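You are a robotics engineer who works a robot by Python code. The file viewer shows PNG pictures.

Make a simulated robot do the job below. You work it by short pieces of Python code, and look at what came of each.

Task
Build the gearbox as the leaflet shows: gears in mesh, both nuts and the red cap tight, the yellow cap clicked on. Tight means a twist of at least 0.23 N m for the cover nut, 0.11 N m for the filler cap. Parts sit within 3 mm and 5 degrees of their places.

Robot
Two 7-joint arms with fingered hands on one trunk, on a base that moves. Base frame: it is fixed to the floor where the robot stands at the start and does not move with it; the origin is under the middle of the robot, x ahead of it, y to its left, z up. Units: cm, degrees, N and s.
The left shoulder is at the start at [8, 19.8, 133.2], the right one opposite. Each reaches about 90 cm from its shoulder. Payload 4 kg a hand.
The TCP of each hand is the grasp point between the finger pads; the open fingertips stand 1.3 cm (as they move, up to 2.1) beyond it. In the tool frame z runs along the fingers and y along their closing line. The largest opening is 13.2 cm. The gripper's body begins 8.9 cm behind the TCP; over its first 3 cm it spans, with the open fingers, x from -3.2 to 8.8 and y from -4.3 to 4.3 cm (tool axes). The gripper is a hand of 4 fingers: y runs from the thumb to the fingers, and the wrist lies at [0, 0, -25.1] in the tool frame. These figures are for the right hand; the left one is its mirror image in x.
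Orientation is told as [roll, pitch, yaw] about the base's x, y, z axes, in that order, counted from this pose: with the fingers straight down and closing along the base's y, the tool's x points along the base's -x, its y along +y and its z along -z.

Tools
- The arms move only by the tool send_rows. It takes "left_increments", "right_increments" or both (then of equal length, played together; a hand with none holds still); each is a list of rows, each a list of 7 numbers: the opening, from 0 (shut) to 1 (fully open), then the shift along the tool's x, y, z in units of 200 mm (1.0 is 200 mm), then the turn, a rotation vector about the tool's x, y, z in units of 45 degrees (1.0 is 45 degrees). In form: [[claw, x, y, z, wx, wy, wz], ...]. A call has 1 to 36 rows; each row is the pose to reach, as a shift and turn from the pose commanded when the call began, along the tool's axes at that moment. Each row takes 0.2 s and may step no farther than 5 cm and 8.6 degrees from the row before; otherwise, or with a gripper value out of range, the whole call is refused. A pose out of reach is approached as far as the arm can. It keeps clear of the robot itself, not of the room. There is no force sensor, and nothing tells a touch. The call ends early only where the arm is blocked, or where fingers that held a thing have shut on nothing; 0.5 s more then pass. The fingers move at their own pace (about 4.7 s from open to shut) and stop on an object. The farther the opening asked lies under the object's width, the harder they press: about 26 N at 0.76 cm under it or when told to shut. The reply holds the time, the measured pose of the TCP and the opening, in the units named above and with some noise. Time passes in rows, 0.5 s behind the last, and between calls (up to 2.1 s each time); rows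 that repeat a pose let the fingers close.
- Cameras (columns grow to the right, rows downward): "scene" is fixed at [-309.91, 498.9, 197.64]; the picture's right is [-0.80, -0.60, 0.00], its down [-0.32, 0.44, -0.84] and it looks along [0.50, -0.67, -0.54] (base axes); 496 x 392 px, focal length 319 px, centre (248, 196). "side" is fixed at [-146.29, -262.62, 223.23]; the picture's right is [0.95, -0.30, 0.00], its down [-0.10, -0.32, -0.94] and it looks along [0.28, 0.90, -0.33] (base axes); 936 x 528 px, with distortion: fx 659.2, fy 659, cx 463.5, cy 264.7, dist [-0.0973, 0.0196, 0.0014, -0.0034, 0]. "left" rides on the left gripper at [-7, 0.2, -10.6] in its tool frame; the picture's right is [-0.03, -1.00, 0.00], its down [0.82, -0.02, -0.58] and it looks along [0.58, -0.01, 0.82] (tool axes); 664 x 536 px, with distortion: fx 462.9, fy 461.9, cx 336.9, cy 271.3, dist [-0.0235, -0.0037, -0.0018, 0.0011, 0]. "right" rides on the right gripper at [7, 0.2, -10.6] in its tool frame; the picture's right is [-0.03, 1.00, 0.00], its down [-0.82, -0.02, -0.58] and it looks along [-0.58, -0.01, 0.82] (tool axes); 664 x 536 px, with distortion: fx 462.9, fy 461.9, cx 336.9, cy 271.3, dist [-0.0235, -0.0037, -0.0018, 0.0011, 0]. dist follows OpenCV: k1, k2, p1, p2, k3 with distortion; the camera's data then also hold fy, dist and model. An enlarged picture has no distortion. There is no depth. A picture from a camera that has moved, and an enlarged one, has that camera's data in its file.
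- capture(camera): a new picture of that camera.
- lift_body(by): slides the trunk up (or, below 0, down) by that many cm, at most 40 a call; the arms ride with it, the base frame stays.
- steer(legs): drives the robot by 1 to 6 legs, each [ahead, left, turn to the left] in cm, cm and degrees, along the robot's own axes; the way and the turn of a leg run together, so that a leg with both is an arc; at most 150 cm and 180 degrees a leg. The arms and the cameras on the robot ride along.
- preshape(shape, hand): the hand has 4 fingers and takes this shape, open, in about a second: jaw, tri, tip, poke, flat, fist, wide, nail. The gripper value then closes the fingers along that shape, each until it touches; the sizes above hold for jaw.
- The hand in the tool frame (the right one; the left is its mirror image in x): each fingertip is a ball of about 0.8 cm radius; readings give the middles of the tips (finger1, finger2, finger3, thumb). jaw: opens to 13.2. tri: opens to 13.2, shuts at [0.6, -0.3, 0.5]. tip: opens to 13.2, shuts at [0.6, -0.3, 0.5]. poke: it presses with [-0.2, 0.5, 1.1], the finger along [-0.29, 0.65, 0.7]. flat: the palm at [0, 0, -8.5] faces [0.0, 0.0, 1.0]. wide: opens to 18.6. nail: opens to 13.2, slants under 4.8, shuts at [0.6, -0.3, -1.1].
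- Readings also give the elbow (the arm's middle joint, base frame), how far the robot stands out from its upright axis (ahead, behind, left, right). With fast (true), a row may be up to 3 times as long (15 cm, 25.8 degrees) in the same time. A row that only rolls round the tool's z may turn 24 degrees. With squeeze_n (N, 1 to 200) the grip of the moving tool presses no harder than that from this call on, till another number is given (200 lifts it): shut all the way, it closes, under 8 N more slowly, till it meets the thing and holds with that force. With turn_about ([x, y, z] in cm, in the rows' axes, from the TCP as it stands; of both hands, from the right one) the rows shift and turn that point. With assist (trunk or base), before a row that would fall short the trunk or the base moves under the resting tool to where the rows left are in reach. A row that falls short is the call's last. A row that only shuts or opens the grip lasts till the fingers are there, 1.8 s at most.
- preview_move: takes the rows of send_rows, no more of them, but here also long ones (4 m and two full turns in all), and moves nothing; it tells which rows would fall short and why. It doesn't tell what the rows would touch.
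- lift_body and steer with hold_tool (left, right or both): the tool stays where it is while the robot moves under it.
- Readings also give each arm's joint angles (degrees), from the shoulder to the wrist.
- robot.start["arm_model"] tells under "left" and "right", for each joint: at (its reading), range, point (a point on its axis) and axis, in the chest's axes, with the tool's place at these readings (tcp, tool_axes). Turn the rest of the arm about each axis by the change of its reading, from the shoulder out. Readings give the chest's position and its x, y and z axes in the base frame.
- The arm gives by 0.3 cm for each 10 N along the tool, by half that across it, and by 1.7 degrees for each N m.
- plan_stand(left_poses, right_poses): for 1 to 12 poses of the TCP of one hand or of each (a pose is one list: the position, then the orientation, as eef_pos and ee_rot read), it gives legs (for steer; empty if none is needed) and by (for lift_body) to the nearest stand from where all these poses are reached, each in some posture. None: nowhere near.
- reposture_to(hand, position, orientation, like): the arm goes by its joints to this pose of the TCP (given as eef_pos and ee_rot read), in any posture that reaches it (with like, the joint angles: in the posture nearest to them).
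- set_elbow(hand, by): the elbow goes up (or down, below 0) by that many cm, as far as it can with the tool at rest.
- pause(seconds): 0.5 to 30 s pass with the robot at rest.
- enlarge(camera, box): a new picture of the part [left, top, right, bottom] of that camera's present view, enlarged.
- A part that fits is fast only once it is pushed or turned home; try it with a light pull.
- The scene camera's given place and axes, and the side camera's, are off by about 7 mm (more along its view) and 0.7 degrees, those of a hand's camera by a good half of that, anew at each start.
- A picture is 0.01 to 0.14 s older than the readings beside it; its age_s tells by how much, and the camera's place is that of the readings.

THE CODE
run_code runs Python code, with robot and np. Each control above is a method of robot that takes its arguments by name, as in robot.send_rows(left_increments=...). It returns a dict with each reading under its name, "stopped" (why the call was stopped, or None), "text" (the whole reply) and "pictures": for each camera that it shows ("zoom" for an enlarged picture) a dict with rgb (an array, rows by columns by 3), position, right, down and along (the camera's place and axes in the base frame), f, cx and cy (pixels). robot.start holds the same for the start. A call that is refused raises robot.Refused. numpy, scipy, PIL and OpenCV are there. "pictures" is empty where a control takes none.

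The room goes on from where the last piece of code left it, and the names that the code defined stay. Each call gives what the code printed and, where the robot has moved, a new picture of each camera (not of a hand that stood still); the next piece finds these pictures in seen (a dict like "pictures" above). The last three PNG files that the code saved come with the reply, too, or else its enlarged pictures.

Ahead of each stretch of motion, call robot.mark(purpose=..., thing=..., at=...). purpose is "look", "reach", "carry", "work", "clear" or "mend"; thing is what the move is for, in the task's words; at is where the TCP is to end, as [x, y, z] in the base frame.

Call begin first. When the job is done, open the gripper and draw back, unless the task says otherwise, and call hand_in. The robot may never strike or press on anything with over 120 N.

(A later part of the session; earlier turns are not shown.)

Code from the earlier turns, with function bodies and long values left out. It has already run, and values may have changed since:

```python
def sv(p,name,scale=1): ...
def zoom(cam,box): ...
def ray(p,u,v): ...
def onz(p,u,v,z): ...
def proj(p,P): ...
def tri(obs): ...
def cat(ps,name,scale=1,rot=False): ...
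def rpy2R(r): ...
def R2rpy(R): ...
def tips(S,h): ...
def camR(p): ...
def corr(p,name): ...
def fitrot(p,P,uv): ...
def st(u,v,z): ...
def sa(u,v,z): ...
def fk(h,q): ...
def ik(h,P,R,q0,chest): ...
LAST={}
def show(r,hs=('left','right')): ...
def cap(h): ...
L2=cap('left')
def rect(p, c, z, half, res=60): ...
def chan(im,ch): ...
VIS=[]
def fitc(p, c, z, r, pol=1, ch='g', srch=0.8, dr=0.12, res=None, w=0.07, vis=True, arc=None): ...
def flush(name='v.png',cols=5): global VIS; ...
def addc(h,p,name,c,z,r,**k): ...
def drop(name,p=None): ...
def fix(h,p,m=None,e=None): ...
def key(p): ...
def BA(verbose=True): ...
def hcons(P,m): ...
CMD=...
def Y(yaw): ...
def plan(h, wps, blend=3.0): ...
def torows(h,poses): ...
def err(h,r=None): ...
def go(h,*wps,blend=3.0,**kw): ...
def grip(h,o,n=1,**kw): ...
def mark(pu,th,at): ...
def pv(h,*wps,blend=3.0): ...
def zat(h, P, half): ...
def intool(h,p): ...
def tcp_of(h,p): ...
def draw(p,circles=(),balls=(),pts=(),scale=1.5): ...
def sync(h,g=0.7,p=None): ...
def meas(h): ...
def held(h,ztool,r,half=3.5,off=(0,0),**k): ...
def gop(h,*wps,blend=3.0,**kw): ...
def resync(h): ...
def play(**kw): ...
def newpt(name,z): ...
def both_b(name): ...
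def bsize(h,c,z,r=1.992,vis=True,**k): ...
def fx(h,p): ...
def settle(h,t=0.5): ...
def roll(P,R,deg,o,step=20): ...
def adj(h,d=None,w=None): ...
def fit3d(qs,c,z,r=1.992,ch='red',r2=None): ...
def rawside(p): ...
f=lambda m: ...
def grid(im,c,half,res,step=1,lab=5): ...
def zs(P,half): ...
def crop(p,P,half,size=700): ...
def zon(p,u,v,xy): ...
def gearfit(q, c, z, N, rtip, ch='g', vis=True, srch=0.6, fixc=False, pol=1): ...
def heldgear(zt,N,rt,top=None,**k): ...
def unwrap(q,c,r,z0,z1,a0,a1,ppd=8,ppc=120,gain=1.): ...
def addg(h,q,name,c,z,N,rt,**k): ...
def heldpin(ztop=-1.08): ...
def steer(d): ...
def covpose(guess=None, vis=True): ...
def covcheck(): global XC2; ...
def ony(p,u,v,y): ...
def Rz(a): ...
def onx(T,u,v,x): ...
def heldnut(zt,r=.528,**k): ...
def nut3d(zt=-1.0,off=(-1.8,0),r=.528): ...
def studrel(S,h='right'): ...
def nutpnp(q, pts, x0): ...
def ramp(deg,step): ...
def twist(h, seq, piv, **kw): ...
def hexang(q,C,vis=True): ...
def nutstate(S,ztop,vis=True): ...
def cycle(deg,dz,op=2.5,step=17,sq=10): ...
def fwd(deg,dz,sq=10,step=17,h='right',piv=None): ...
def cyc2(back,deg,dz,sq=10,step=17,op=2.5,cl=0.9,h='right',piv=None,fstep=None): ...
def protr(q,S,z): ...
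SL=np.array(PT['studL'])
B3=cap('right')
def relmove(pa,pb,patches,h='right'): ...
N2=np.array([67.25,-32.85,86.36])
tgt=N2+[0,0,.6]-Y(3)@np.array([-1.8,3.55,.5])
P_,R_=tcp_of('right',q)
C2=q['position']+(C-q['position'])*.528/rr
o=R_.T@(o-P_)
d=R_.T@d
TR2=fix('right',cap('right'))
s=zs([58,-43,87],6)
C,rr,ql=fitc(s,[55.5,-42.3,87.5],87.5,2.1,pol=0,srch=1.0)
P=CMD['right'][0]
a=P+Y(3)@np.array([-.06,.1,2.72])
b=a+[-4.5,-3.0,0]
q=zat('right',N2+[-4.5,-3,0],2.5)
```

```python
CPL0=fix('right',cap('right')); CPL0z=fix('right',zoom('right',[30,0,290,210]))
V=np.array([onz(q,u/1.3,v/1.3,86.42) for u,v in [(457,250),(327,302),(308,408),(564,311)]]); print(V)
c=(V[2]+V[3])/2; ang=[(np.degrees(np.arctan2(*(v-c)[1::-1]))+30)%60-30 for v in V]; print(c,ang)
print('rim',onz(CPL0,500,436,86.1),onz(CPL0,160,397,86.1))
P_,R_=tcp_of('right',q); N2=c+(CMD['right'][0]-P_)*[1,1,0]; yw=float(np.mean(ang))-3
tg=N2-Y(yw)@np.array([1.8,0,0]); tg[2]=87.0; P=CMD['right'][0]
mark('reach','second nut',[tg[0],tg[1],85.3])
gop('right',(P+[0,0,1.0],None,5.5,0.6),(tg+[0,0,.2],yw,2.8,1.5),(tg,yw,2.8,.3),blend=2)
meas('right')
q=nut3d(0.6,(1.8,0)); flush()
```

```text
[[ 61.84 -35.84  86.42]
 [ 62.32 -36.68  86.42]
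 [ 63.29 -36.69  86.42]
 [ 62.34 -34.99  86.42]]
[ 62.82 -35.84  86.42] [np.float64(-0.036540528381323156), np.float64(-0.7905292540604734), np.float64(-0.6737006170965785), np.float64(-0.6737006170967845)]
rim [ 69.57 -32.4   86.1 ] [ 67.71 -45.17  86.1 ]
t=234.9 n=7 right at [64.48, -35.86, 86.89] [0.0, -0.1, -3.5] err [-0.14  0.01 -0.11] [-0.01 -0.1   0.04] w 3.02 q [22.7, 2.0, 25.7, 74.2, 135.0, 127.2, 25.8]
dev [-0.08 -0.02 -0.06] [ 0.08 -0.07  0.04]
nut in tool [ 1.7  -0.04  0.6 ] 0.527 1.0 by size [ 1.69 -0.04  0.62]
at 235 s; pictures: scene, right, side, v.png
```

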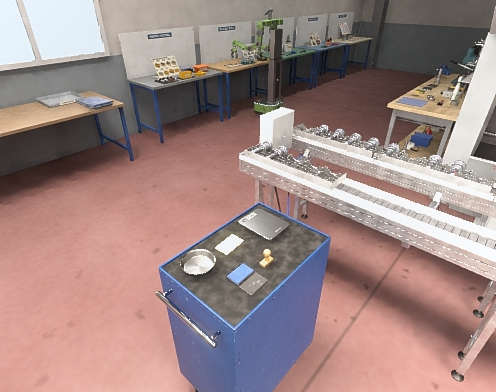

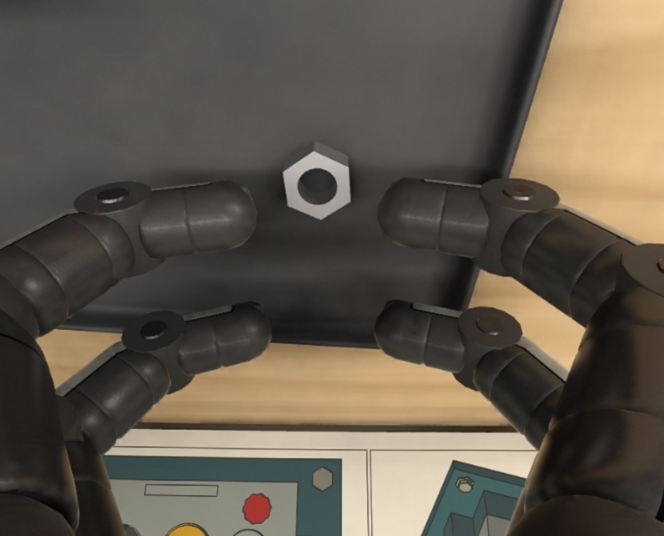

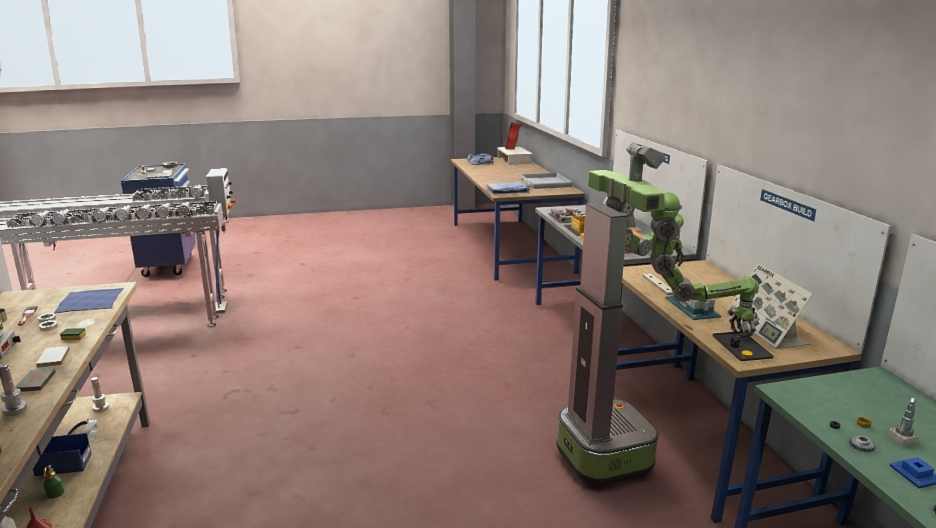

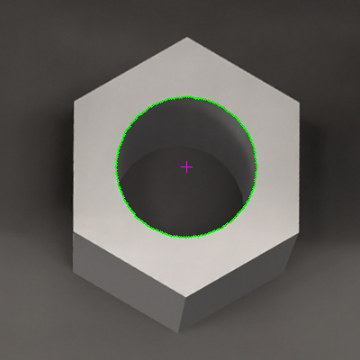

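```python
P=CMD['right'][0]; n=P+CMD['right'][1]@np.array([1.7,-.02,0]); a=n-Y(-1.5)@np.array([1.8,0,0]); a[2]=85.33
go('right',(a,-1.5,2.8,.7),blend=2); meas('right')
grip('right',0,2,squeeze_n=5)
mark('carry','second nut',[SL[0],SL[1],96.1])
go('right',(a+[0,0,2.6],None,0,.8),blend=1)
q=nut3d(-1.0,(1.8,0)); flush(); sv(q,'n.png',1)
```

```text
t=236.2 n=4 right at [64.69, -36.03, 85.35] [-0.2, -0.3, -1.6] err [-0.04 -0.19  0.02] [-0.21 -0.29 -0.1 ] w 3.02 q [22.5, 3.0, 23.3, 73.1, 137.6, 122.6, 26.8]
dev [-0.03 -0.14  0.06] [-0.23 -0.32 -0.11]
t=237.9 n=2 right at [64.66, -36.04, 85.38] [-0.2, -0.3, -1.7] err [-0.07 -0.2   0.05] [-0.21 -0.29 -0.2 ] w 0.69 q [22.5, 3.0, 23.3, 73.1, 137.5, 122.7, 26.8]
tips [[1.81, 1.21, -1.09], [-1.83, 0.6, -1.22], [-1.77, -0.61, -1.23], [1.82, -1.58, -1.14]]
t=239.0 n=4 right at [64.73, -35.79, 87.92] [-0.2, -0.4, -1.6] err [ 0.    0.05 -0.01] [-0.21 -0.39 -0.1 ] w 0.61 q [22.3, 1.4, 27.1, 74.9, 133.6, 129.0, 23.1]
nut in tool [ 2.01 -0.17 -1.  ] 0.509 0.87 by size [ 1.83 -0.19 -0.64]
at 239 s; pictures: scene, right, side, v.png, n.png
```

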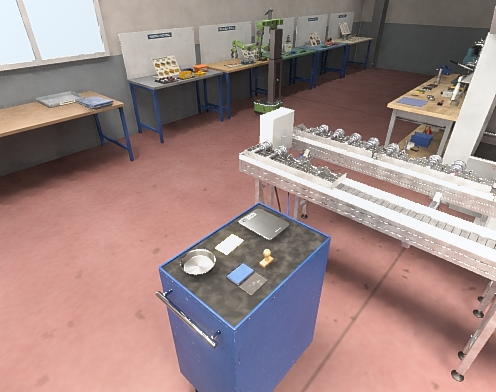

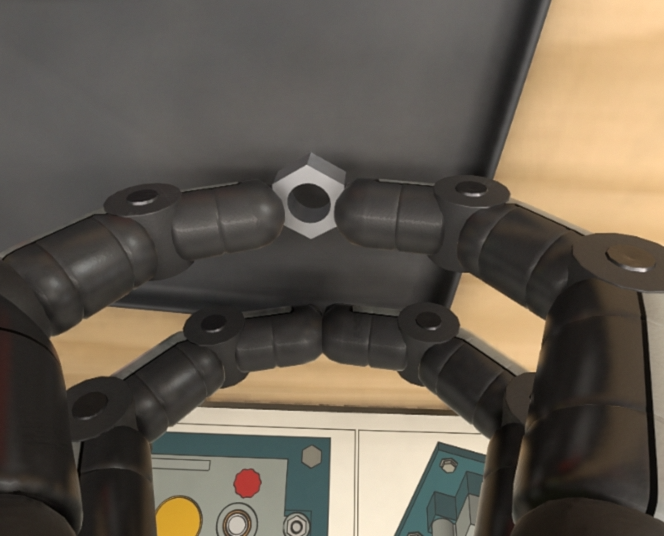

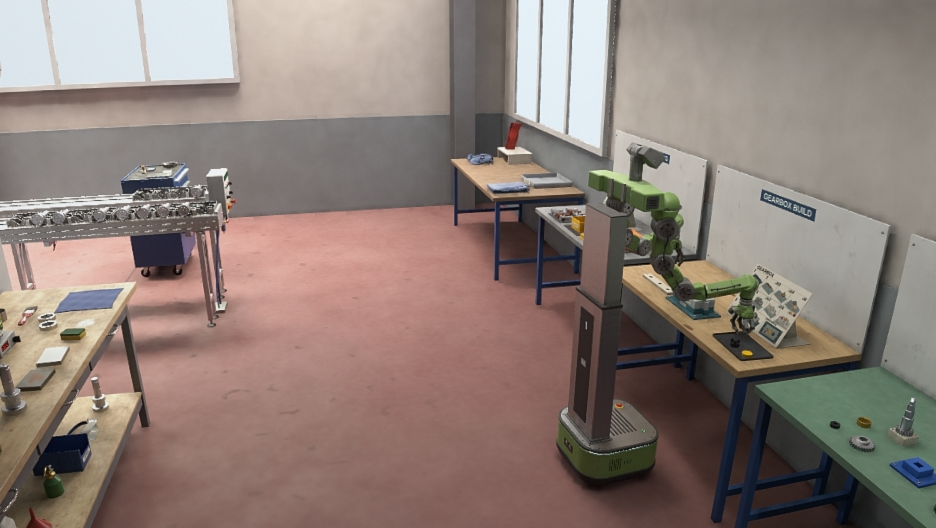

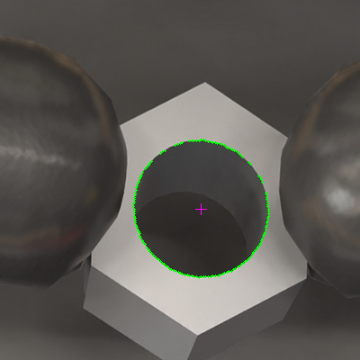

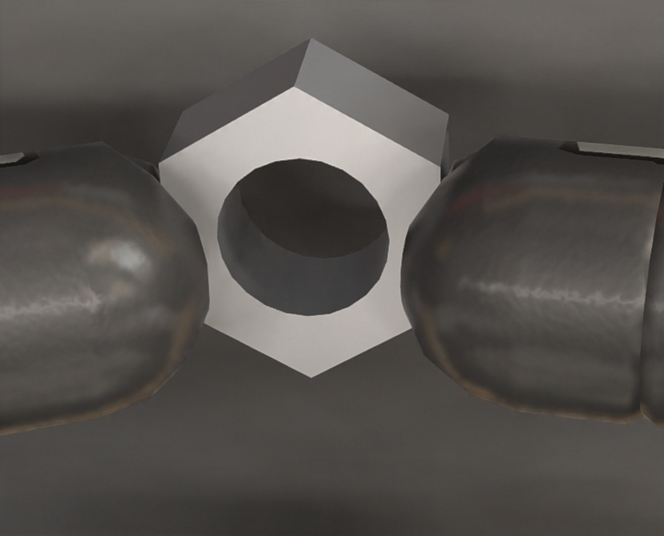

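```python
sv(q,'n.png',2)
```

```text
at 239 s; pictures: n.png
```

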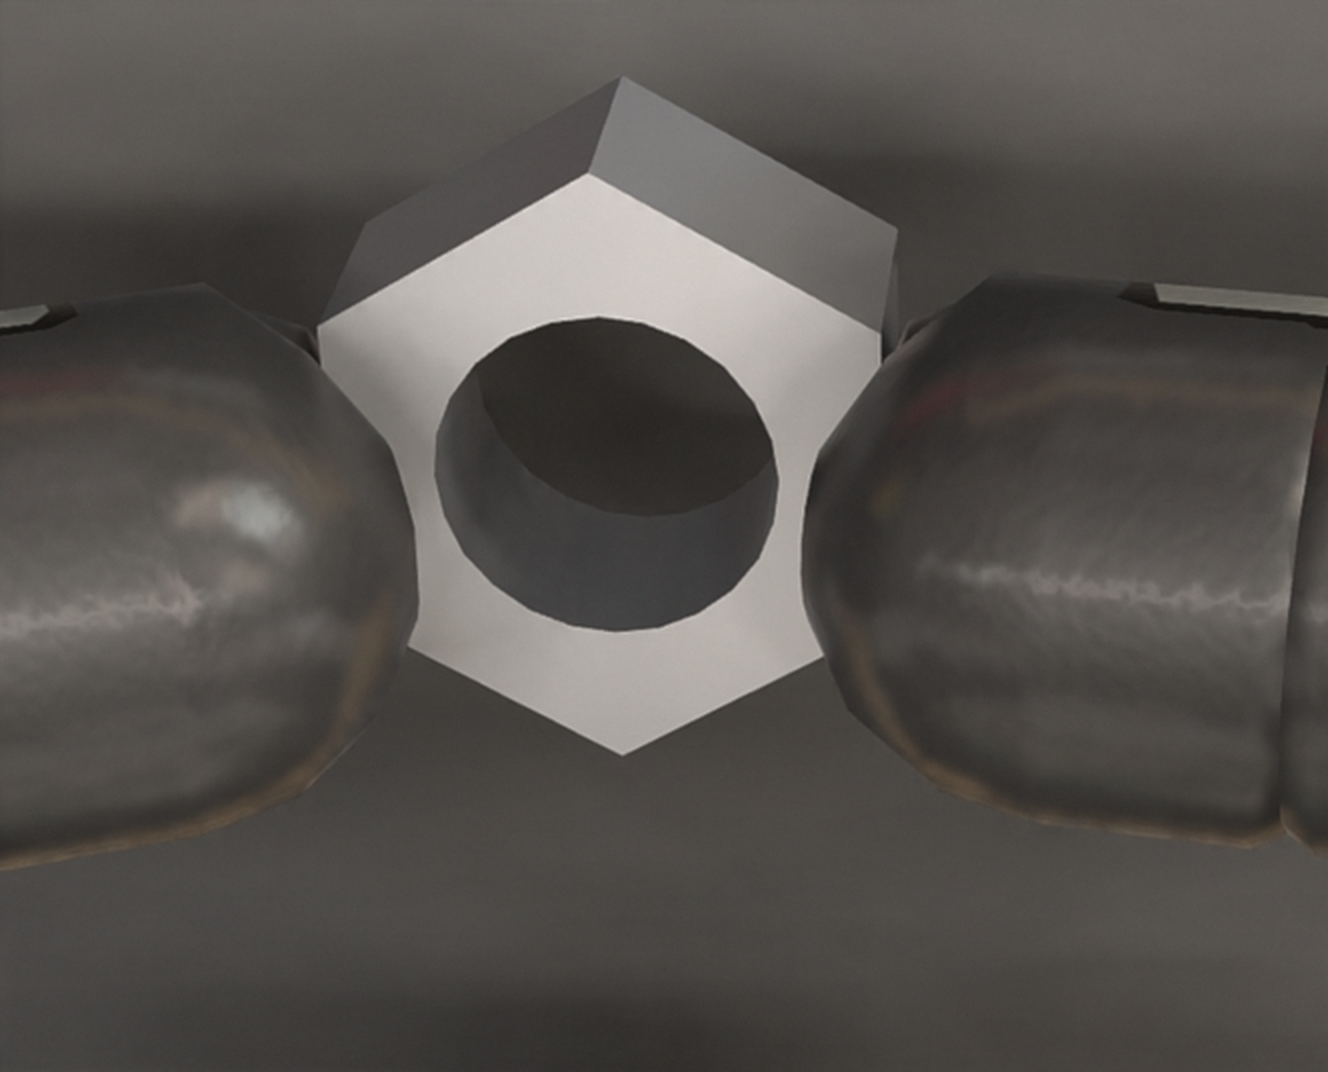

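```python
P_,R_=tcp_of('right',q)
pts=[(3,1,589,173),(2,1,881,333),(4,1,318,326),(0,1,623,755),(3,0,623,76),(2,0,898,230),(4,0,365,220)]
x=nutpnp(q,[(k,t,u/2,v/2) for k,t,u,v in pts],np.r_[P_+R_@[1.8,0,-.7],0,0,-4,.8]); print(R_.T@(x[:3]-P_))
q2=zat('right',x[:3],1.6); C,rr,ql=fitc(q2,x[:3],x[2],.528,pol=-1,srch=.4,dr=.04,vis=False); print(C,rr,R_.T@(C-P_))
```

```text
nut [ 63.01 -35.91  88.6    4.1   -0.75  -1.73   0.8 ] rms 0.38
[ 1.83 -0.19 -0.63]
[ 63.01 -35.91  88.6 ] 0.5288779690411545 [ 1.83 -0.2  -0.63]
at 239 s; pictures: 975_zoom.png
```

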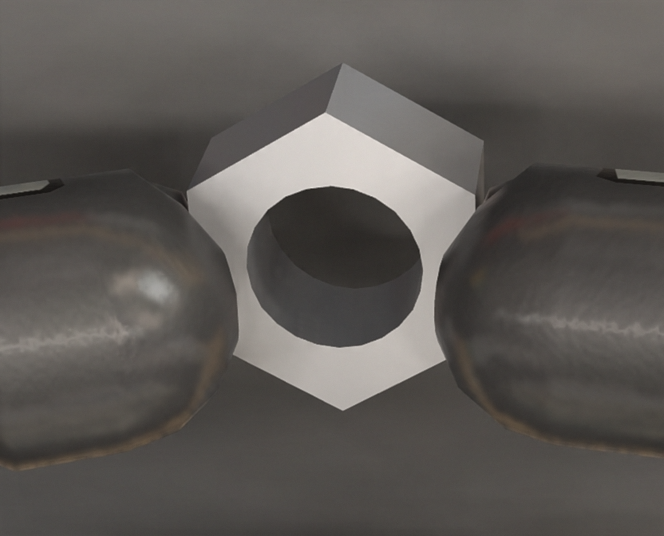

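```python
q=fix('left',L2)
for z in (87.5,88.5): print([onz(q,u/2,v/2,z) for u,v in [(430,485),(305,483),(180,472)]])
print(LAST['left_fingertips'])
NT=np.array([1.83,-.14,0]); tg=SL-Y(145)@NT; tg[2]=96.4; P=CMD['right'][0]
pr=plan('right',[(P+[-1,4,7],18,0,2.5),([63.5,-16,100.3],58,0,4),([65.5,12,100.3],128,0,4),(tg+[0,0,2],145,0,2.5),(tg,145,0,1.2)])
pl=plan('left',[([76,38.5,96],88,6,1.5)]); pl=pl+[pl[-1]]*(len(pr)-len(pl))
t=robot.preview_move(right_increments=torows('right',pr),left_increments=torows('left',pl))['text'].split('\n')[0]; print(len(pr),t)
if 'every row' in t:
    play(right=pr,left=pl); meas('right')
    q=nut3d(-.63,(1.8,0)); T=studrel(SL); flush()
```

```text
[array([77.92, 30.6 , 87.5 ]), array([77.91, 35.07, 87.5 ]), array([78.27, 39.47, 87.5 ])]
[array([78.55, 30.31, 88.5 ]), array([78.54, 34.62, 88.5 ]), array([78.89, 38.86, 88.5 ])]
[[-1.73, 3.77, 0.48], [1.75, 3.76, 0.47], [1.84, -3.81, 0.61], [-1.94, -3.86, 0.61]]
23 every row is in reach
t=244.8 n=23 left at [76.07, 38.37, 95.91] [0.1, 0.1, 88.0] err [ 0.07 -0.13 -0.09] [-0.1  0.1 -0. ] w 5.99 q [20.0, 30.8, 16.6, 58.0, 49.3, -133.3, -152.9]
t=244.8 n=23 right at [63.68, 15.47, 96.44] [-0.2, -0.1, 144.5] err [-0.14 -0.22  0.04] [ 0.22 -0.03 -0.5 ] w 0.47 q [-42.6, 15.7, 46.6, 39.5, 135.1, 126.7, -56.9]
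dev [-0.08 -0.17  0.01] [ 0.17 -0.09 -0.47]
nut in tool [ 1.48 -0.14 -0.63] 0.523 0.18 by size [ 1.43 -0.14 -0.54]
stud [65.71 14.49 94.56] 0.472 0.41 in tool [ 2.17 -0.22  1.82] by size [ 2.89 -0.1  -0.11]
at 245 s; pictures: scene, right, left, side, v.png
```

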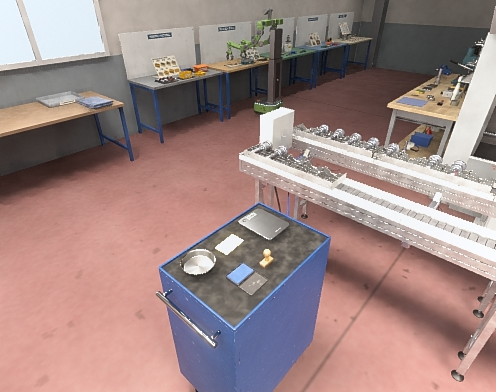

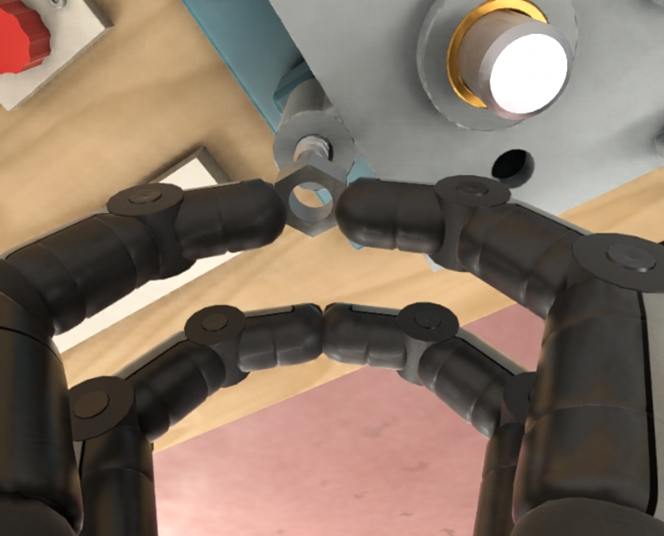

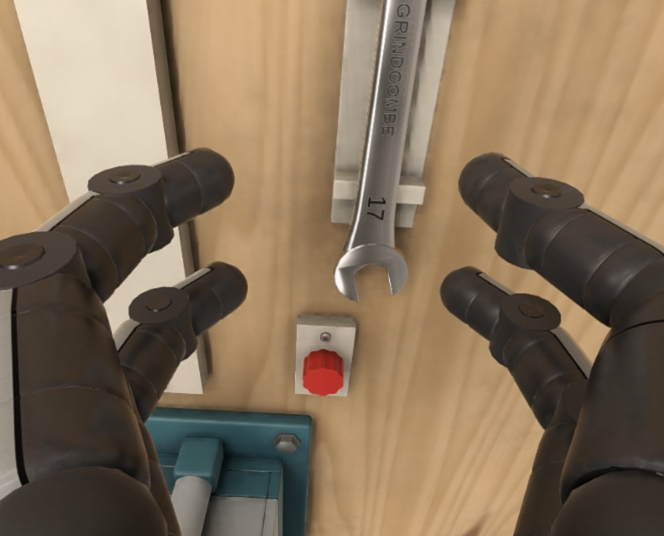

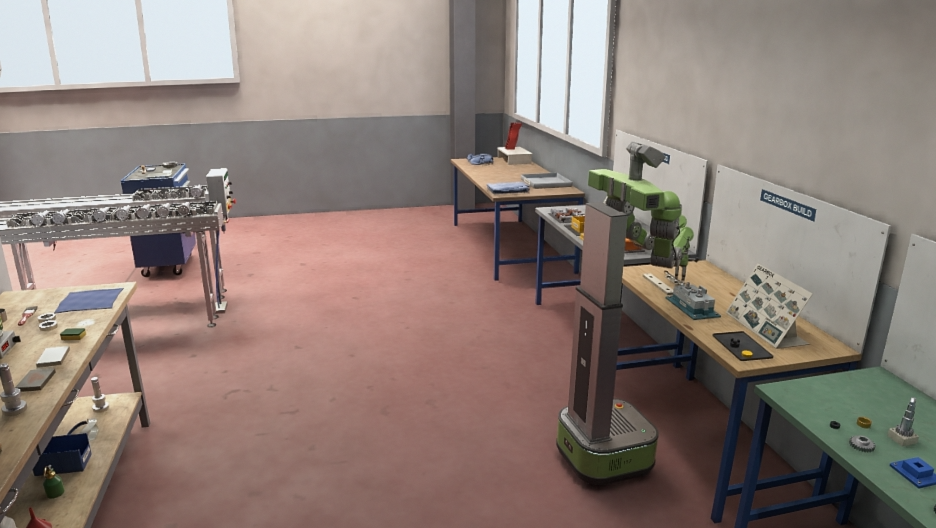

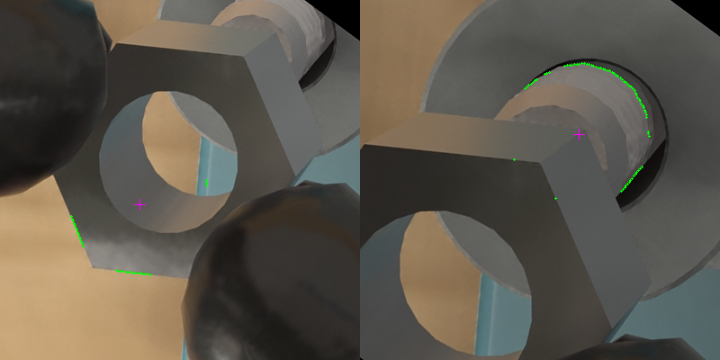

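```python
q=zat('right',SL+[0,0,.6],2.0); P_,R_=tcp_of('right',q)
c=P_+R_@[1.83,-.19,-.63]; C,rr,ql=fitc(q,c,c[2],.528,pol=0,srch=.25,dr=.04); print('nut',R_.T@(C-P_),rr,ql)
C,rr,ql=fitc(q,SL-[0,0,.83],SL[2]-.83,1.25,pol=0,srch=.4,dr=.03,w=.04); print('ear',C,R_.T@(C-P_),rr,ql,'by size',R_.T@(q['position']+(C-q['position'])*1.25/rr-P_))
C,rr,ql=fitc(q,[C[0],C[1],SL[2]],SL[2],.4,pol=0,srch=.12,dr=.02,w=.03,arc=(-70,50)); print('stud',C,R_.T@(C-P_),rr,ql)
flush(); sv(q,'n.png',2)
```

```text
nut [ 1.86 -0.15 -0.63] 0.5263524667263105 0.87
ear [65.46 14.62 93.73] [ 1.9  -0.18  2.65] 1.2247726064477988 0.55 by size [ 1.8  -0.2   2.92]
stud [65.5  14.7  94.56] [ 1.89 -0.28  1.82] 0.3967296944579481 0.76
at 245 s; pictures: v.png, n.png
```

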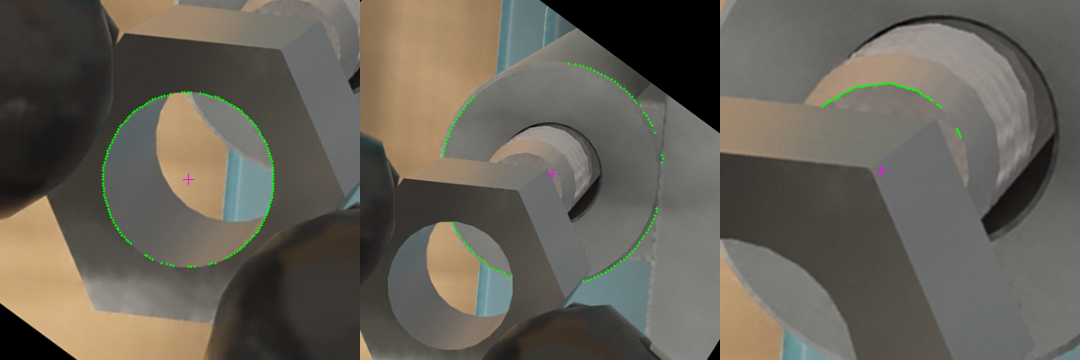

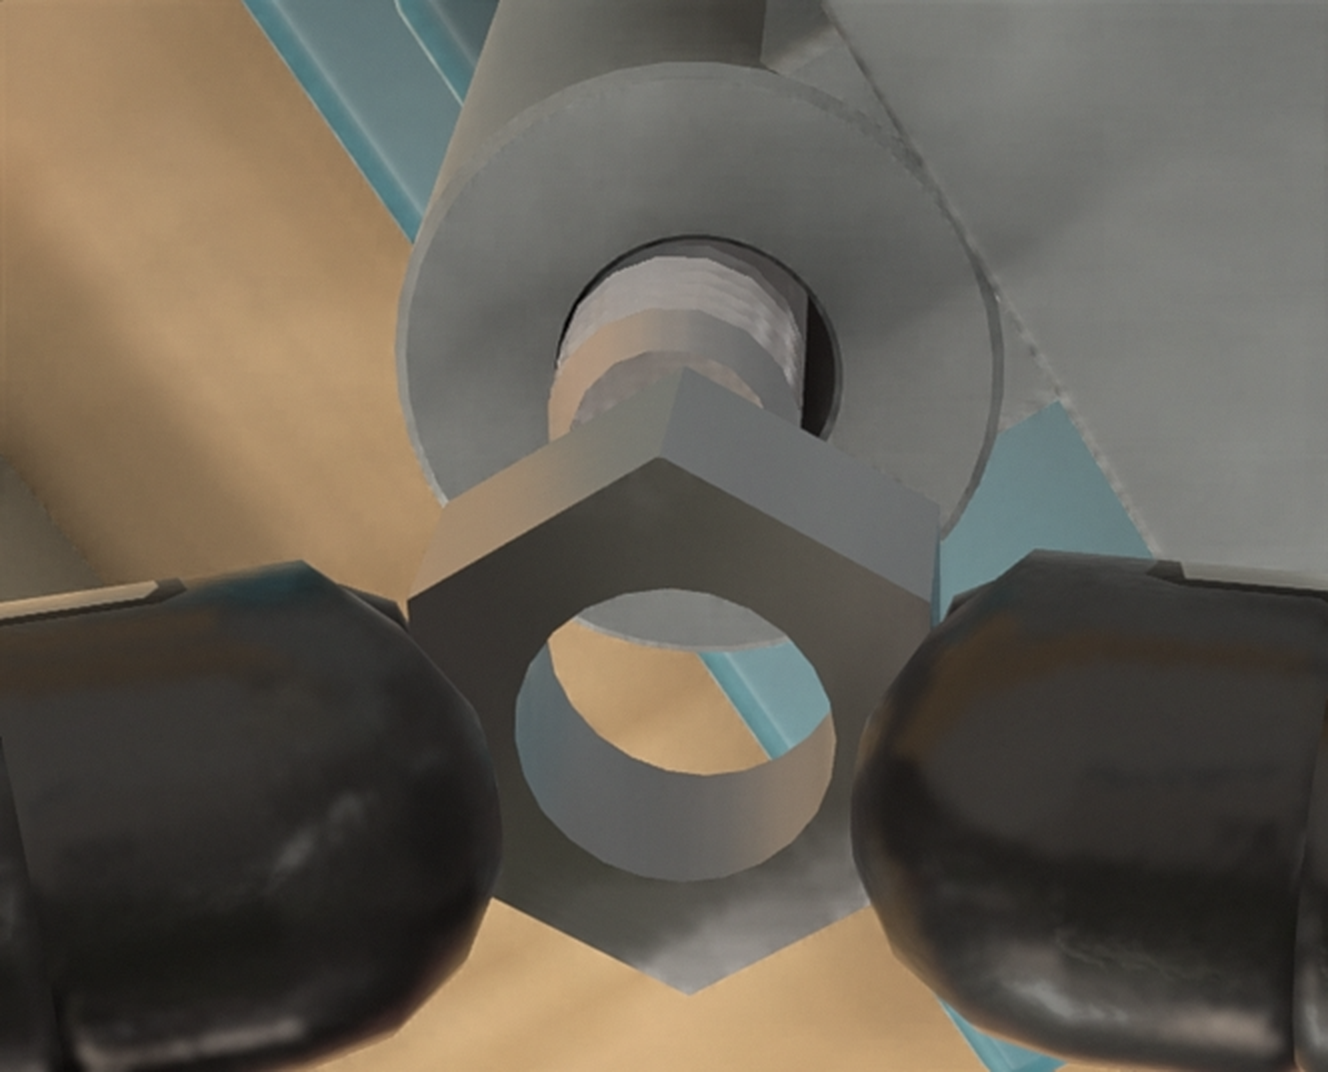

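```python
P,R=CMD['right']; a=P+R@np.array([.02,-.14,1.2]); b=P+R@np.array([.02,-.14,2.05])
go('right',(a,None,0,.7),(b,None,0,.3),blend=2); meas('right')
def nutst(zt,vis=True,x=1.8):
    p=cap('right'); P_,R_=tcp_of('right',p); c=P_+R_@[x,0,zt]; q=zat('right',c,1.7)
    C,rr,ql=fitc(q,c,c[2],.528,pol=0,srch=.4,dr=.05,vis=False); C2=q['position']+(C-q['position'])*.528/rr; a,sc=hexang(q,C2,vis); yaw=R2rpy(R_)[2]; lag=(a-yaw+30)%60-30; T=R_.T@(C2-P_)
    print(f'nut tool {R_.T@(C-P_)} by size {T} top z {C2[2]:.2f} q {ql} angle {a} lag {lag:.1f} sc {sc:.2f} yaw {yaw:.2f}'); return T,lag,q
T,lag,q=nutst(-.75); flush(); sv(q,'n.png',1.5)
```

```text
t=246.4 n=6 right at [63.85, 15.69, 94.48] [-0.1, 0.2, 144.9] err [-0.06 -0.1   0.13] [-0.03 -0.22 -0.1 ] w 0.52 q [-42.7, 17.0, 42.9, 39.4, 137.2, 122.7, -54.6]
dev [-0.04 -0.1   0.17] [-0.06 -0.32 -0.11]
nut tool [ 1.9  -0.07 -0.75] by size [ 1.83 -0.08 -0.6 ] top z 95.17 q 0.53 angle 25.5 lag 0.6 sc 0.57 yaw 144.87
at 246 s; pictures: scene, right, side, v.png, n.png
```

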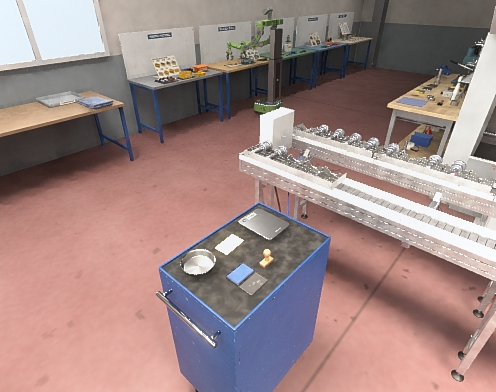

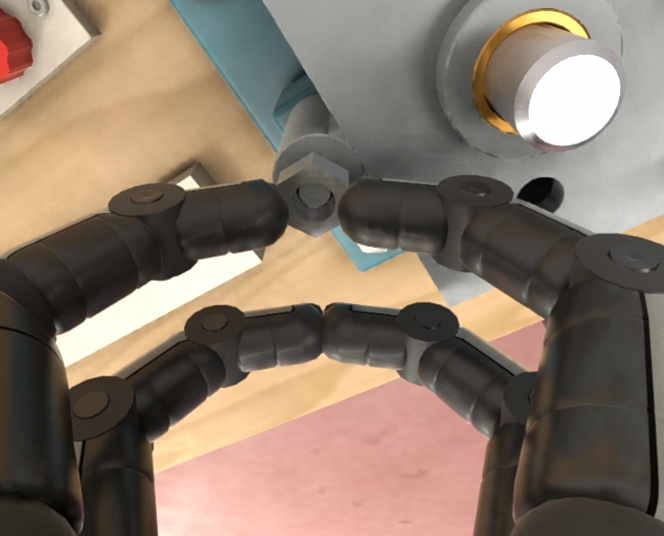

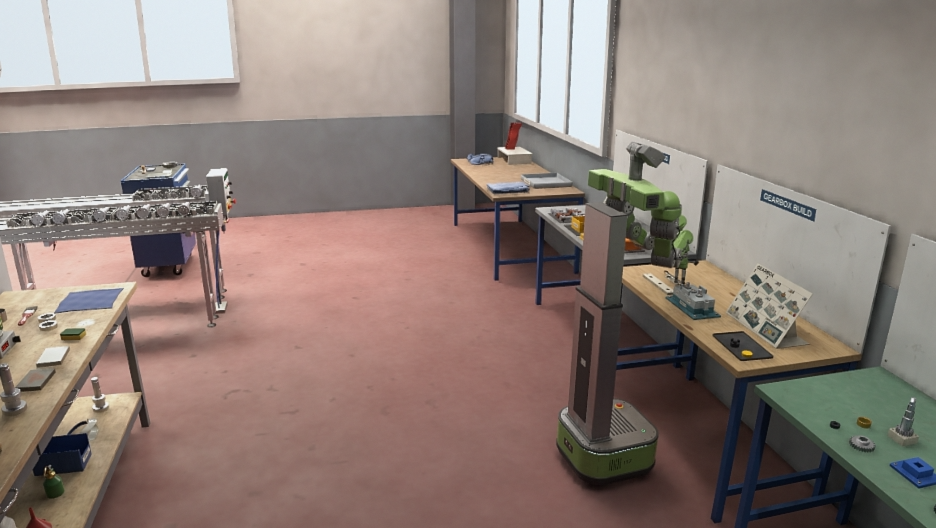

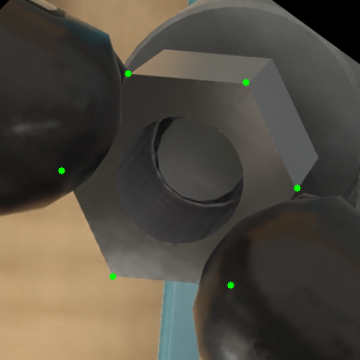

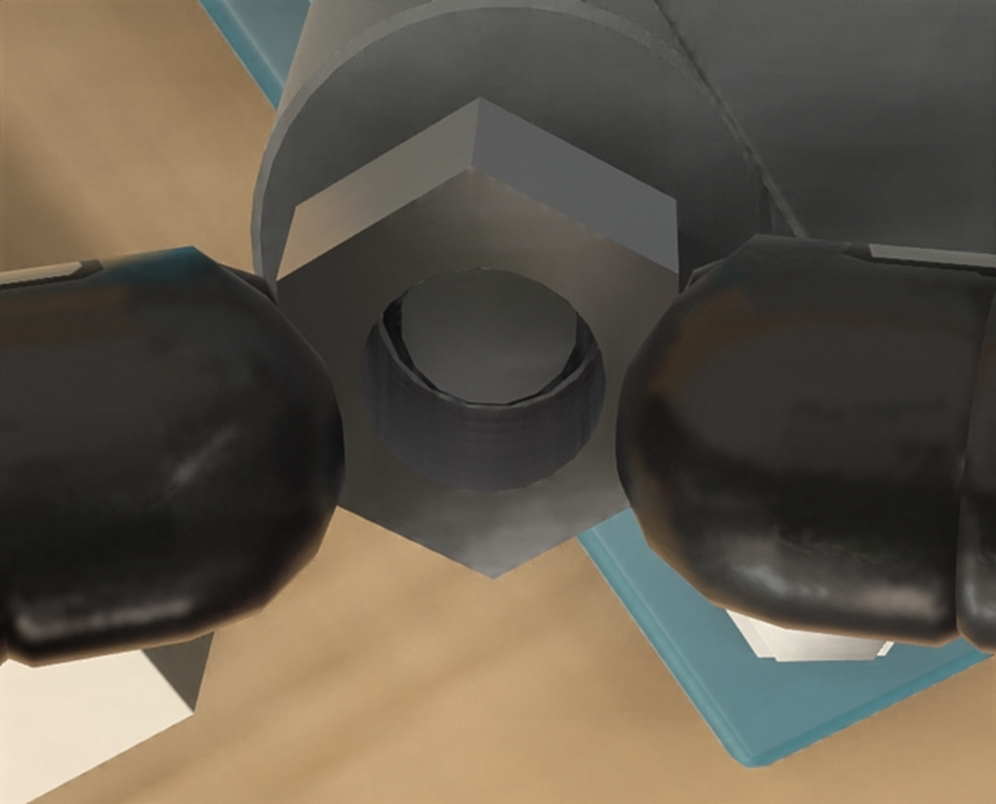

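```python
PV=[1.8,-.04,-.5]
mark('work','second nut',SL-Y(25)@np.array([1.8,0,0]))
twist('right',[(0,a,.05*a/120) for a in ramp(120,8.4)],PV,squeeze_n=10); meas('right')
T,lag,q=nutst(-.65); flush(); sv(q,'n.png',1); print(CMD['right'][0]+CMD['right'][1]@PV)
```

```text
t=250.2 n=16 right at [66.93, 15.59, 94.36] [0.1, -0.2, 25.0] err [-0.1   0.    0.06] [ 0.18 -0.14  0.  ] w 0.52 j7 61.5 tips [[1.75, 1.32, -1.17], [-1.82, 0.61, -1.12], [-1.75, -0.61, -1.19], [1.68, -1.39, -1.16]]
dev [-0.04 -0.02  0.16] [ 0.17 -0.19 -0.05]
nut tool [ 1.83 -0.11 -0.65] by size [ 1.83 -0.11 -0.64] top z 95.20 q 0.74 angle 24.5 lag -0.4 sc 0.55 yaw 24.90
[65.41 14.79 94.8 ]
at 250 s; pictures: scene, right, side, v.png, n.png
```

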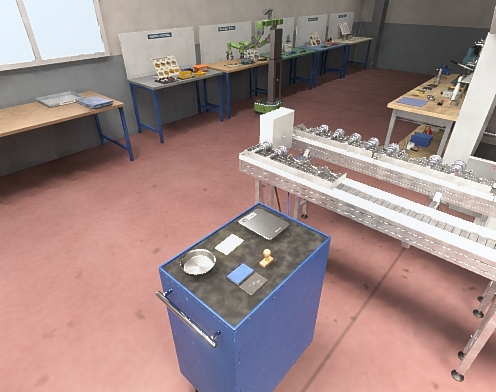

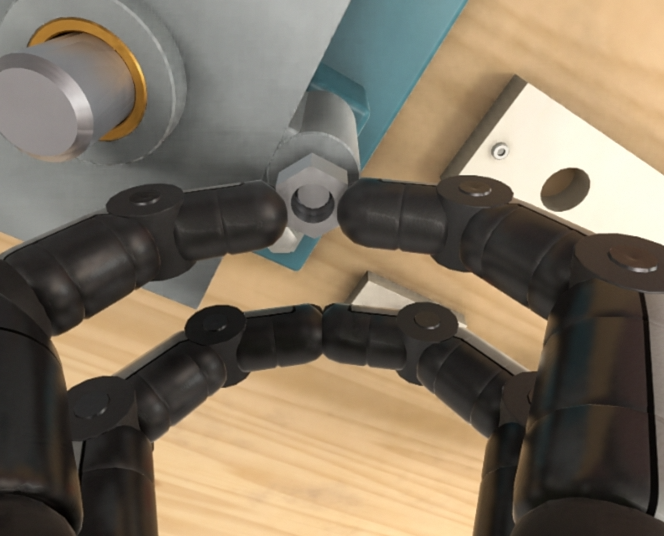

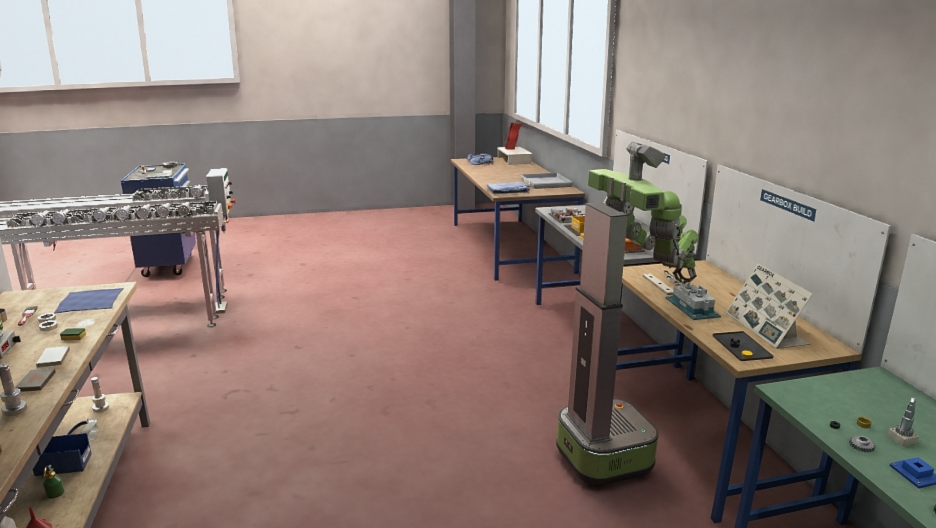

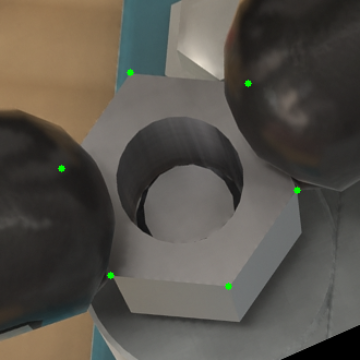

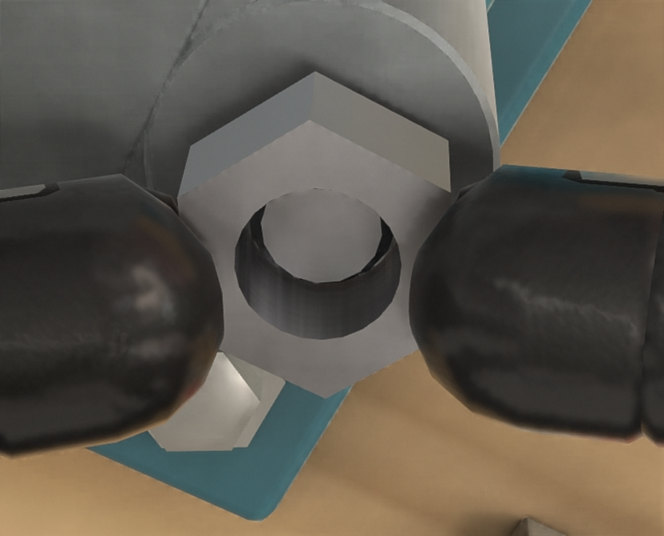

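```python
def cyc3(deg,dzb,dz,sq=10,step=17.5,op=2.5,cl=0.9,h='right',piv=None,back=None):
    back=back or deg; b=ramp(back,step); f=ramp(deg,step)
    return twist(h,[(op,0,0)]+[(op,-a,dzb*a/back) for a in b]+[(cl,-back,dzb)]+[(cl,a-back,dzb+dz*a/deg) for a in f],piv or PV,fast=True,squeeze_n=sq)
def depth(q,T,guess):
    P_,R_=tcp_of('right',q); C=P_+R_@T; c=C-[0,0,guess]; C2,r2,q2=fitc(q,c,c[2],.399,pol=1,srch=.12,dr=.02,w=.03)
    d=q['position']-c; dh=d[:2]/np.linalg.norm(d[:2]); s=guess+(C2-c)[:2]@dh*d[2]/np.linalg.norm(d[:2]); print('stud below nut top %.2f'%s,round(r2,3),q2); return s
depth(q,T,.55)
cyc3(120,.3,.05); T,lag,q=nutst(-1.1,False); depth(q,T,.5)
for i in range(2):
    if abs(lag)>15: break
    cyc3(120,0,.05); T,lag,q=nutst(-1.1,False); depth(q,T,.45-.05*i)
flush(); sv(q,'n.png',1)
```

```text
stud below nut top 0.54 0.395 0.61
t=255.9 n=18 right at [67.05, 15.52, 93.91] [-0.1, -0.1, 24.8] err [ 0.02 -0.07 -0.04] [-0.05 -0.13 -0.2 ] w 0.96 j7 62.0 tips [[1.79, 1.49, -1.04], [-1.81, 0.96, -1.29], [-1.82, -0.82, -1.26], [1.75, -1.47, -1.1]]
nut tool [ 1.76 -0.05 -1.1 ] by size [ 1.79 -0.04 -1.17] top z 95.12 q 0.86 angle 27.5 lag 2.6 sc 0.60 yaw 24.87
stud below nut top 0.49 0.396 0.62
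t=261.6 n=18 right at [67.09, 15.56, 93.96] [-0.1, -0.1, 25.0] err [ 0.06 -0.03  0.06] [-0.05 -0.13 -0.  ] w 1.03 j7 62.0 tips [[1.82, 1.34, -1.1], [-1.8, 0.79, -1.22], [-1.79, -0.87, -1.29], [1.75, -1.47, -1.1]]
nut tool [ 1.87 -0.07 -1.1 ] by size [ 1.85 -0.07 -1.06] top z 95.06 q 0.81 angle 28.5 lag 3.6 sc 0.57 yaw 24.94
stud below nut top 0.45 0.396 0.66
t=267.3 n=18 right at [67.08, 15.52, 93.9] [-0.4, -0.2, 25.1] err [ 0.05 -0.07  0.05] [-0.28 -0.35  0.1 ] w 0.98 j7 61.7 tips [[1.78, 1.35, -1.16], [-1.86, 0.7, -1.26], [-1.77, -0.79, -1.33], [1.75, -1.47, -1.1]]
nut tool [ 1.83 -0.03 -1.1 ] by size [ 1.82 -0.03 -1.08] top z 95.07 q 0.81 angle 30.0 lag 5.1 sc 0.57 yaw 24.94
stud below nut top 0.39 0.396 0.71
at 267 s; pictures: scene, right, side, v.png, n.png
```

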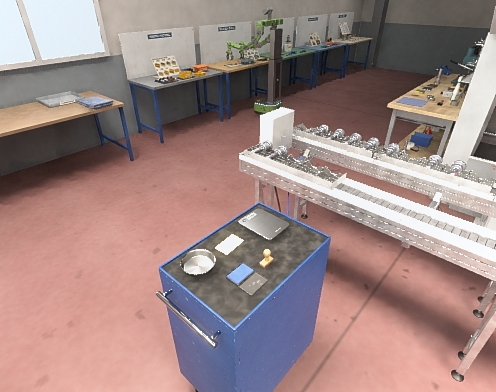

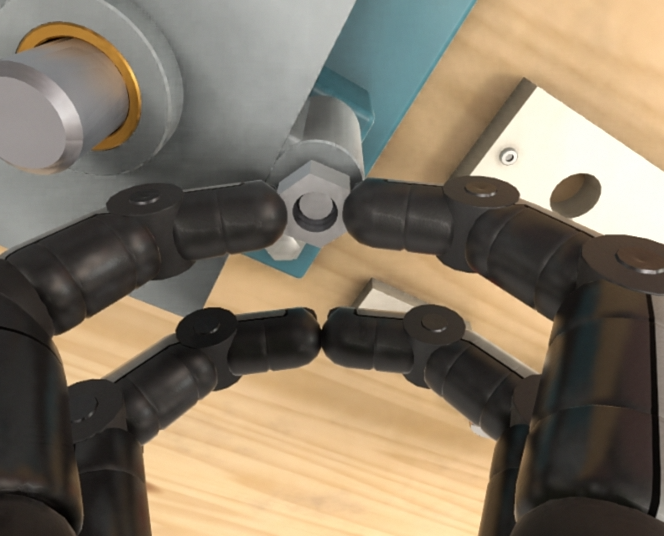

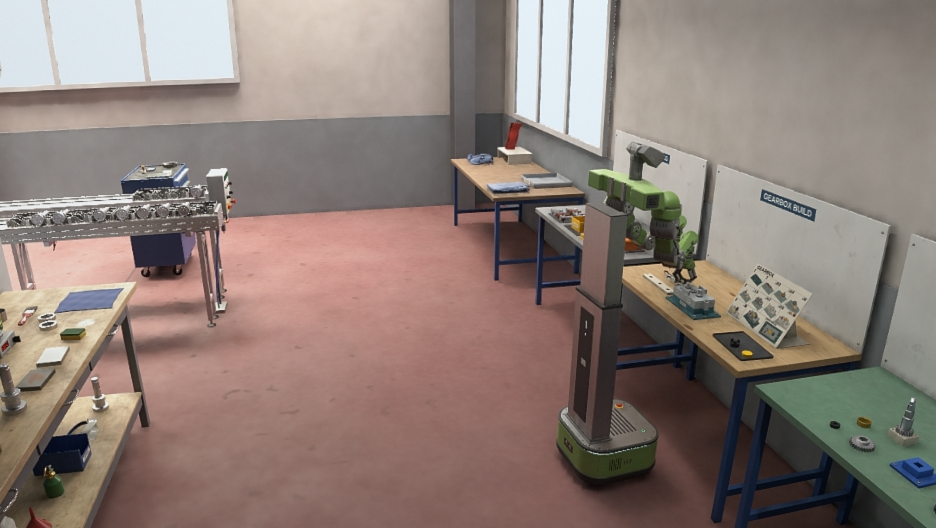

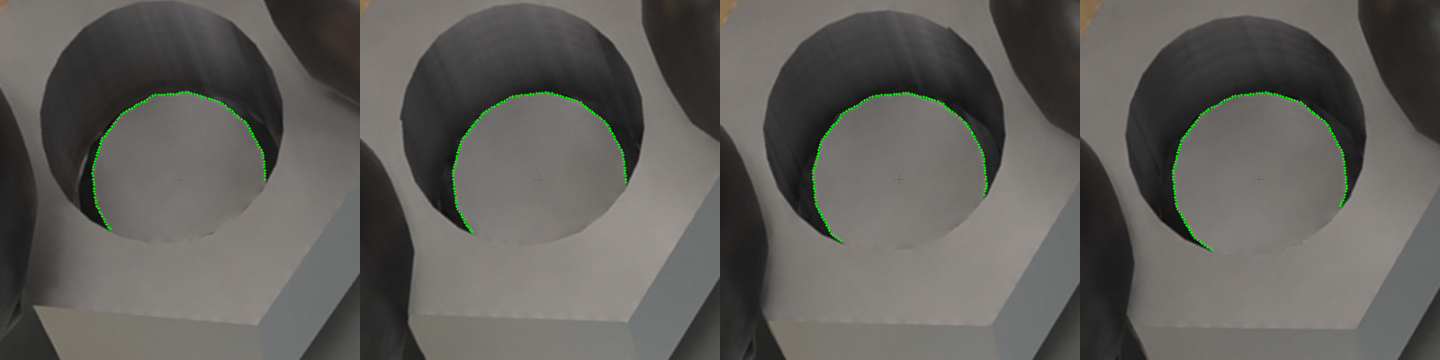

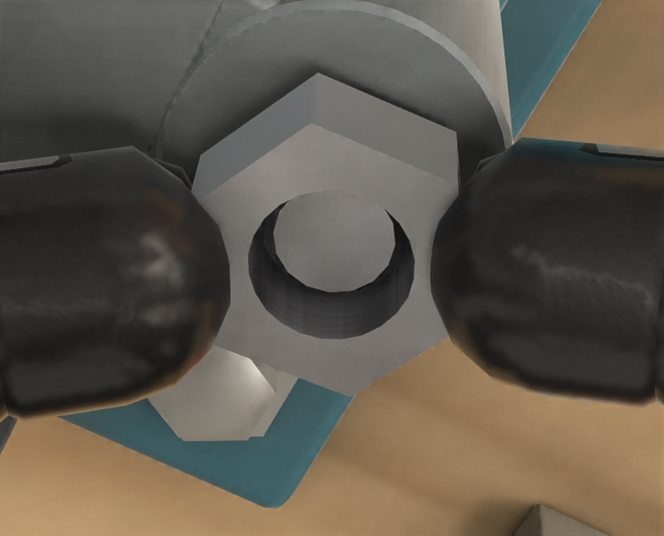

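```python
d=.39
for i in range(8):
    cyc3(120,0,.04); T,lag,q=nutst(-1.05,False); d=depth(q,T,d-.05)
    if abs(lag)>15: break
VIS[:]=VIS[-4:]; flush(); sv(q,'n.png',1); F0=cap('right')
```

```text
t=273.0 n=18 right at [67.05, 15.53, 93.94] [0.0, -0.3, 24.7] err [ 0.02 -0.06  0.13] [ 0.13 -0.27 -0.3 ] w 0.98 j7 62.2 tips [[1.83, 1.37, -1.03], [-1.76, 0.93, -1.21], [-1.8, -0.88, -1.23], [1.75, -1.47, -1.1]]
nut tool [ 1.82 -0.06 -1.05] by size [ 1.79 -0.06 -0.99] top z 95.09 q 0.81 angle 31.5 lag 6.7 sc 0.59 yaw 24.75
stud below nut top 0.35 0.396 0.74
t=278.7 n=18 right at [67.07, 15.48, 93.78] [-0.2, -0.5, 24.7] err [ 0.04 -0.11  0.01] [ 0.03 -0.54 -0.3 ] w 1.02 j7 62.2 tips [[1.88, 1.44, -1.14], [-1.78, 0.93, -1.28], [-1.79, -0.92, -1.34], [1.75, -1.47, -1.1]]
nut tool [ 1.83 -0.04 -1.05] by size [ 1.84 -0.03 -1.08] top z 94.82 q 0.83 angle 32.5 lag 7.7 sc 0.60 yaw 24.80
stud below nut top 0.29 0.396 0.85
t=284.4 n=18 right at [66.99, 15.47, 93.89] [-0.1, -0.4, 24.7] err [-0.04 -0.12  0.16] [ 0.08 -0.4  -0.3 ] w 0.93 j7 61.7 tips [[1.88, 1.44, -1.14], [-1.78, 0.93, -1.28], [-1.79, -0.92, -1.34], [1.74, -1.39, -1.09]]
nut tool [ 1.86 -0.02 -1.05] by size [ 1.81 -0.03 -0.95] top z 94.87 q 0.89 angle 32.0 lag 7.4 sc 0.57 yaw 24.64
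stud below nut top 0.24 0.396 1.0
t=289.9 n=18 right at [67.12, 15.56, 93.79] [-0.1, 0.0, 24.9] err [ 0.09 -0.03  0.1 ] [-0.09 -0.04 -0.1 ] w 0.93 j7 62.2 tips [[1.81, 1.28, -1.08], [-1.86, 0.85, -1.32], [-1.82, -0.74, -1.28], [1.86, -1.5, -1.13]]
nut tool [ 1.85 -0.05 -1.05] by size [ 1.81 -0.06 -0.97] top z 94.83 q 0.89 angle 32.0 lag 7.2 sc 0.57 yaw 24.77
stud below nut top 0.20 0.396 1.0
t=295.4 n=18 right at [66.92, 15.51, 93.71] [0.0, -0.1, 24.6] err [-0.11 -0.08  0.06] [ 0.04 -0.09 -0.4 ] w 0.93 j7 62.1 tips [[1.81, 1.28, -1.08], [-1.86, 0.85, -1.32], [-1.8, -0.64, -1.41], [1.86, -1.5, -1.13]]
nut tool [ 1.81 -0.08 -1.05] by size [ 1.76 -0.09 -0.96] top z 94.78 q 0.86 angle 28.5 lag 3.9 sc 0.57 yaw 24.61
stud below nut top 0.15 0.396 1.0
t=301.1 n=18 right at [66.99, 15.58, 93.63] [-0.5, 0.0, 24.9] err [-0.04 -0.01  0.02] [-0.45 -0.21 -0.1 ] w 0.92 j7 62.2 tips [[1.85, 1.45, -1.03], [-1.86, 0.85, -1.32], [-1.83, -0.84, -1.29], [1.86, -1.5, -1.13]]
nut tool [ 1.8  -0.05 -1.05] by size [ 1.81 -0.05 -1.06] top z 94.79 q 1.0 angle 30.0 lag 5.2 sc 0.58 yaw 24.83
stud below nut top 0.10 0.396 1.0
t=306.8 n=18 right at [66.94, 15.59, 93.65] [-0.3, -0.3, 24.7] err [-0.09  0.    0.08] [-0.15 -0.4  -0.3 ] w 0.96 j7 62.2 tips [[1.83, 1.3, -1.04], [-1.86, 0.85, -1.32], [-1.83, -0.84, -1.29], [1.86, -1.5, -1.13]]
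nut tool [ 1.79 -0.06 -1.05] by size [ 1.76 -0.07 -1.  ] top z 94.65 q 0.96 angle 30.0 lag 5.3 sc 0.57 yaw 24.72
stud below nut top 0.05 0.396 1.0
t=312.5 n=18 right at [67.03, 15.52, 93.41] [-0.3, -0.4, 24.7] err [ 0.   -0.07 -0.12] [-0.1  -0.49 -0.3 ] w 0.92 j7 62.8 tips [[1.83, 1.3, -1.04], [-1.86, 0.85, -1.32], [-1.8, -0.71, -1.39], [1.86, -1.5, -1.13]]
nut tool [ 1.8  -0.08 -1.05] by size [ 1.81 -0.08 -1.06] top z 94.58 q 0.97 angle 28.0 lag 3.2 sc 0.58 yaw 24.76
stud below nut top -0.00 0.396 1.0
at 313 s; pictures: scene, right, side, v.png, n.png
```

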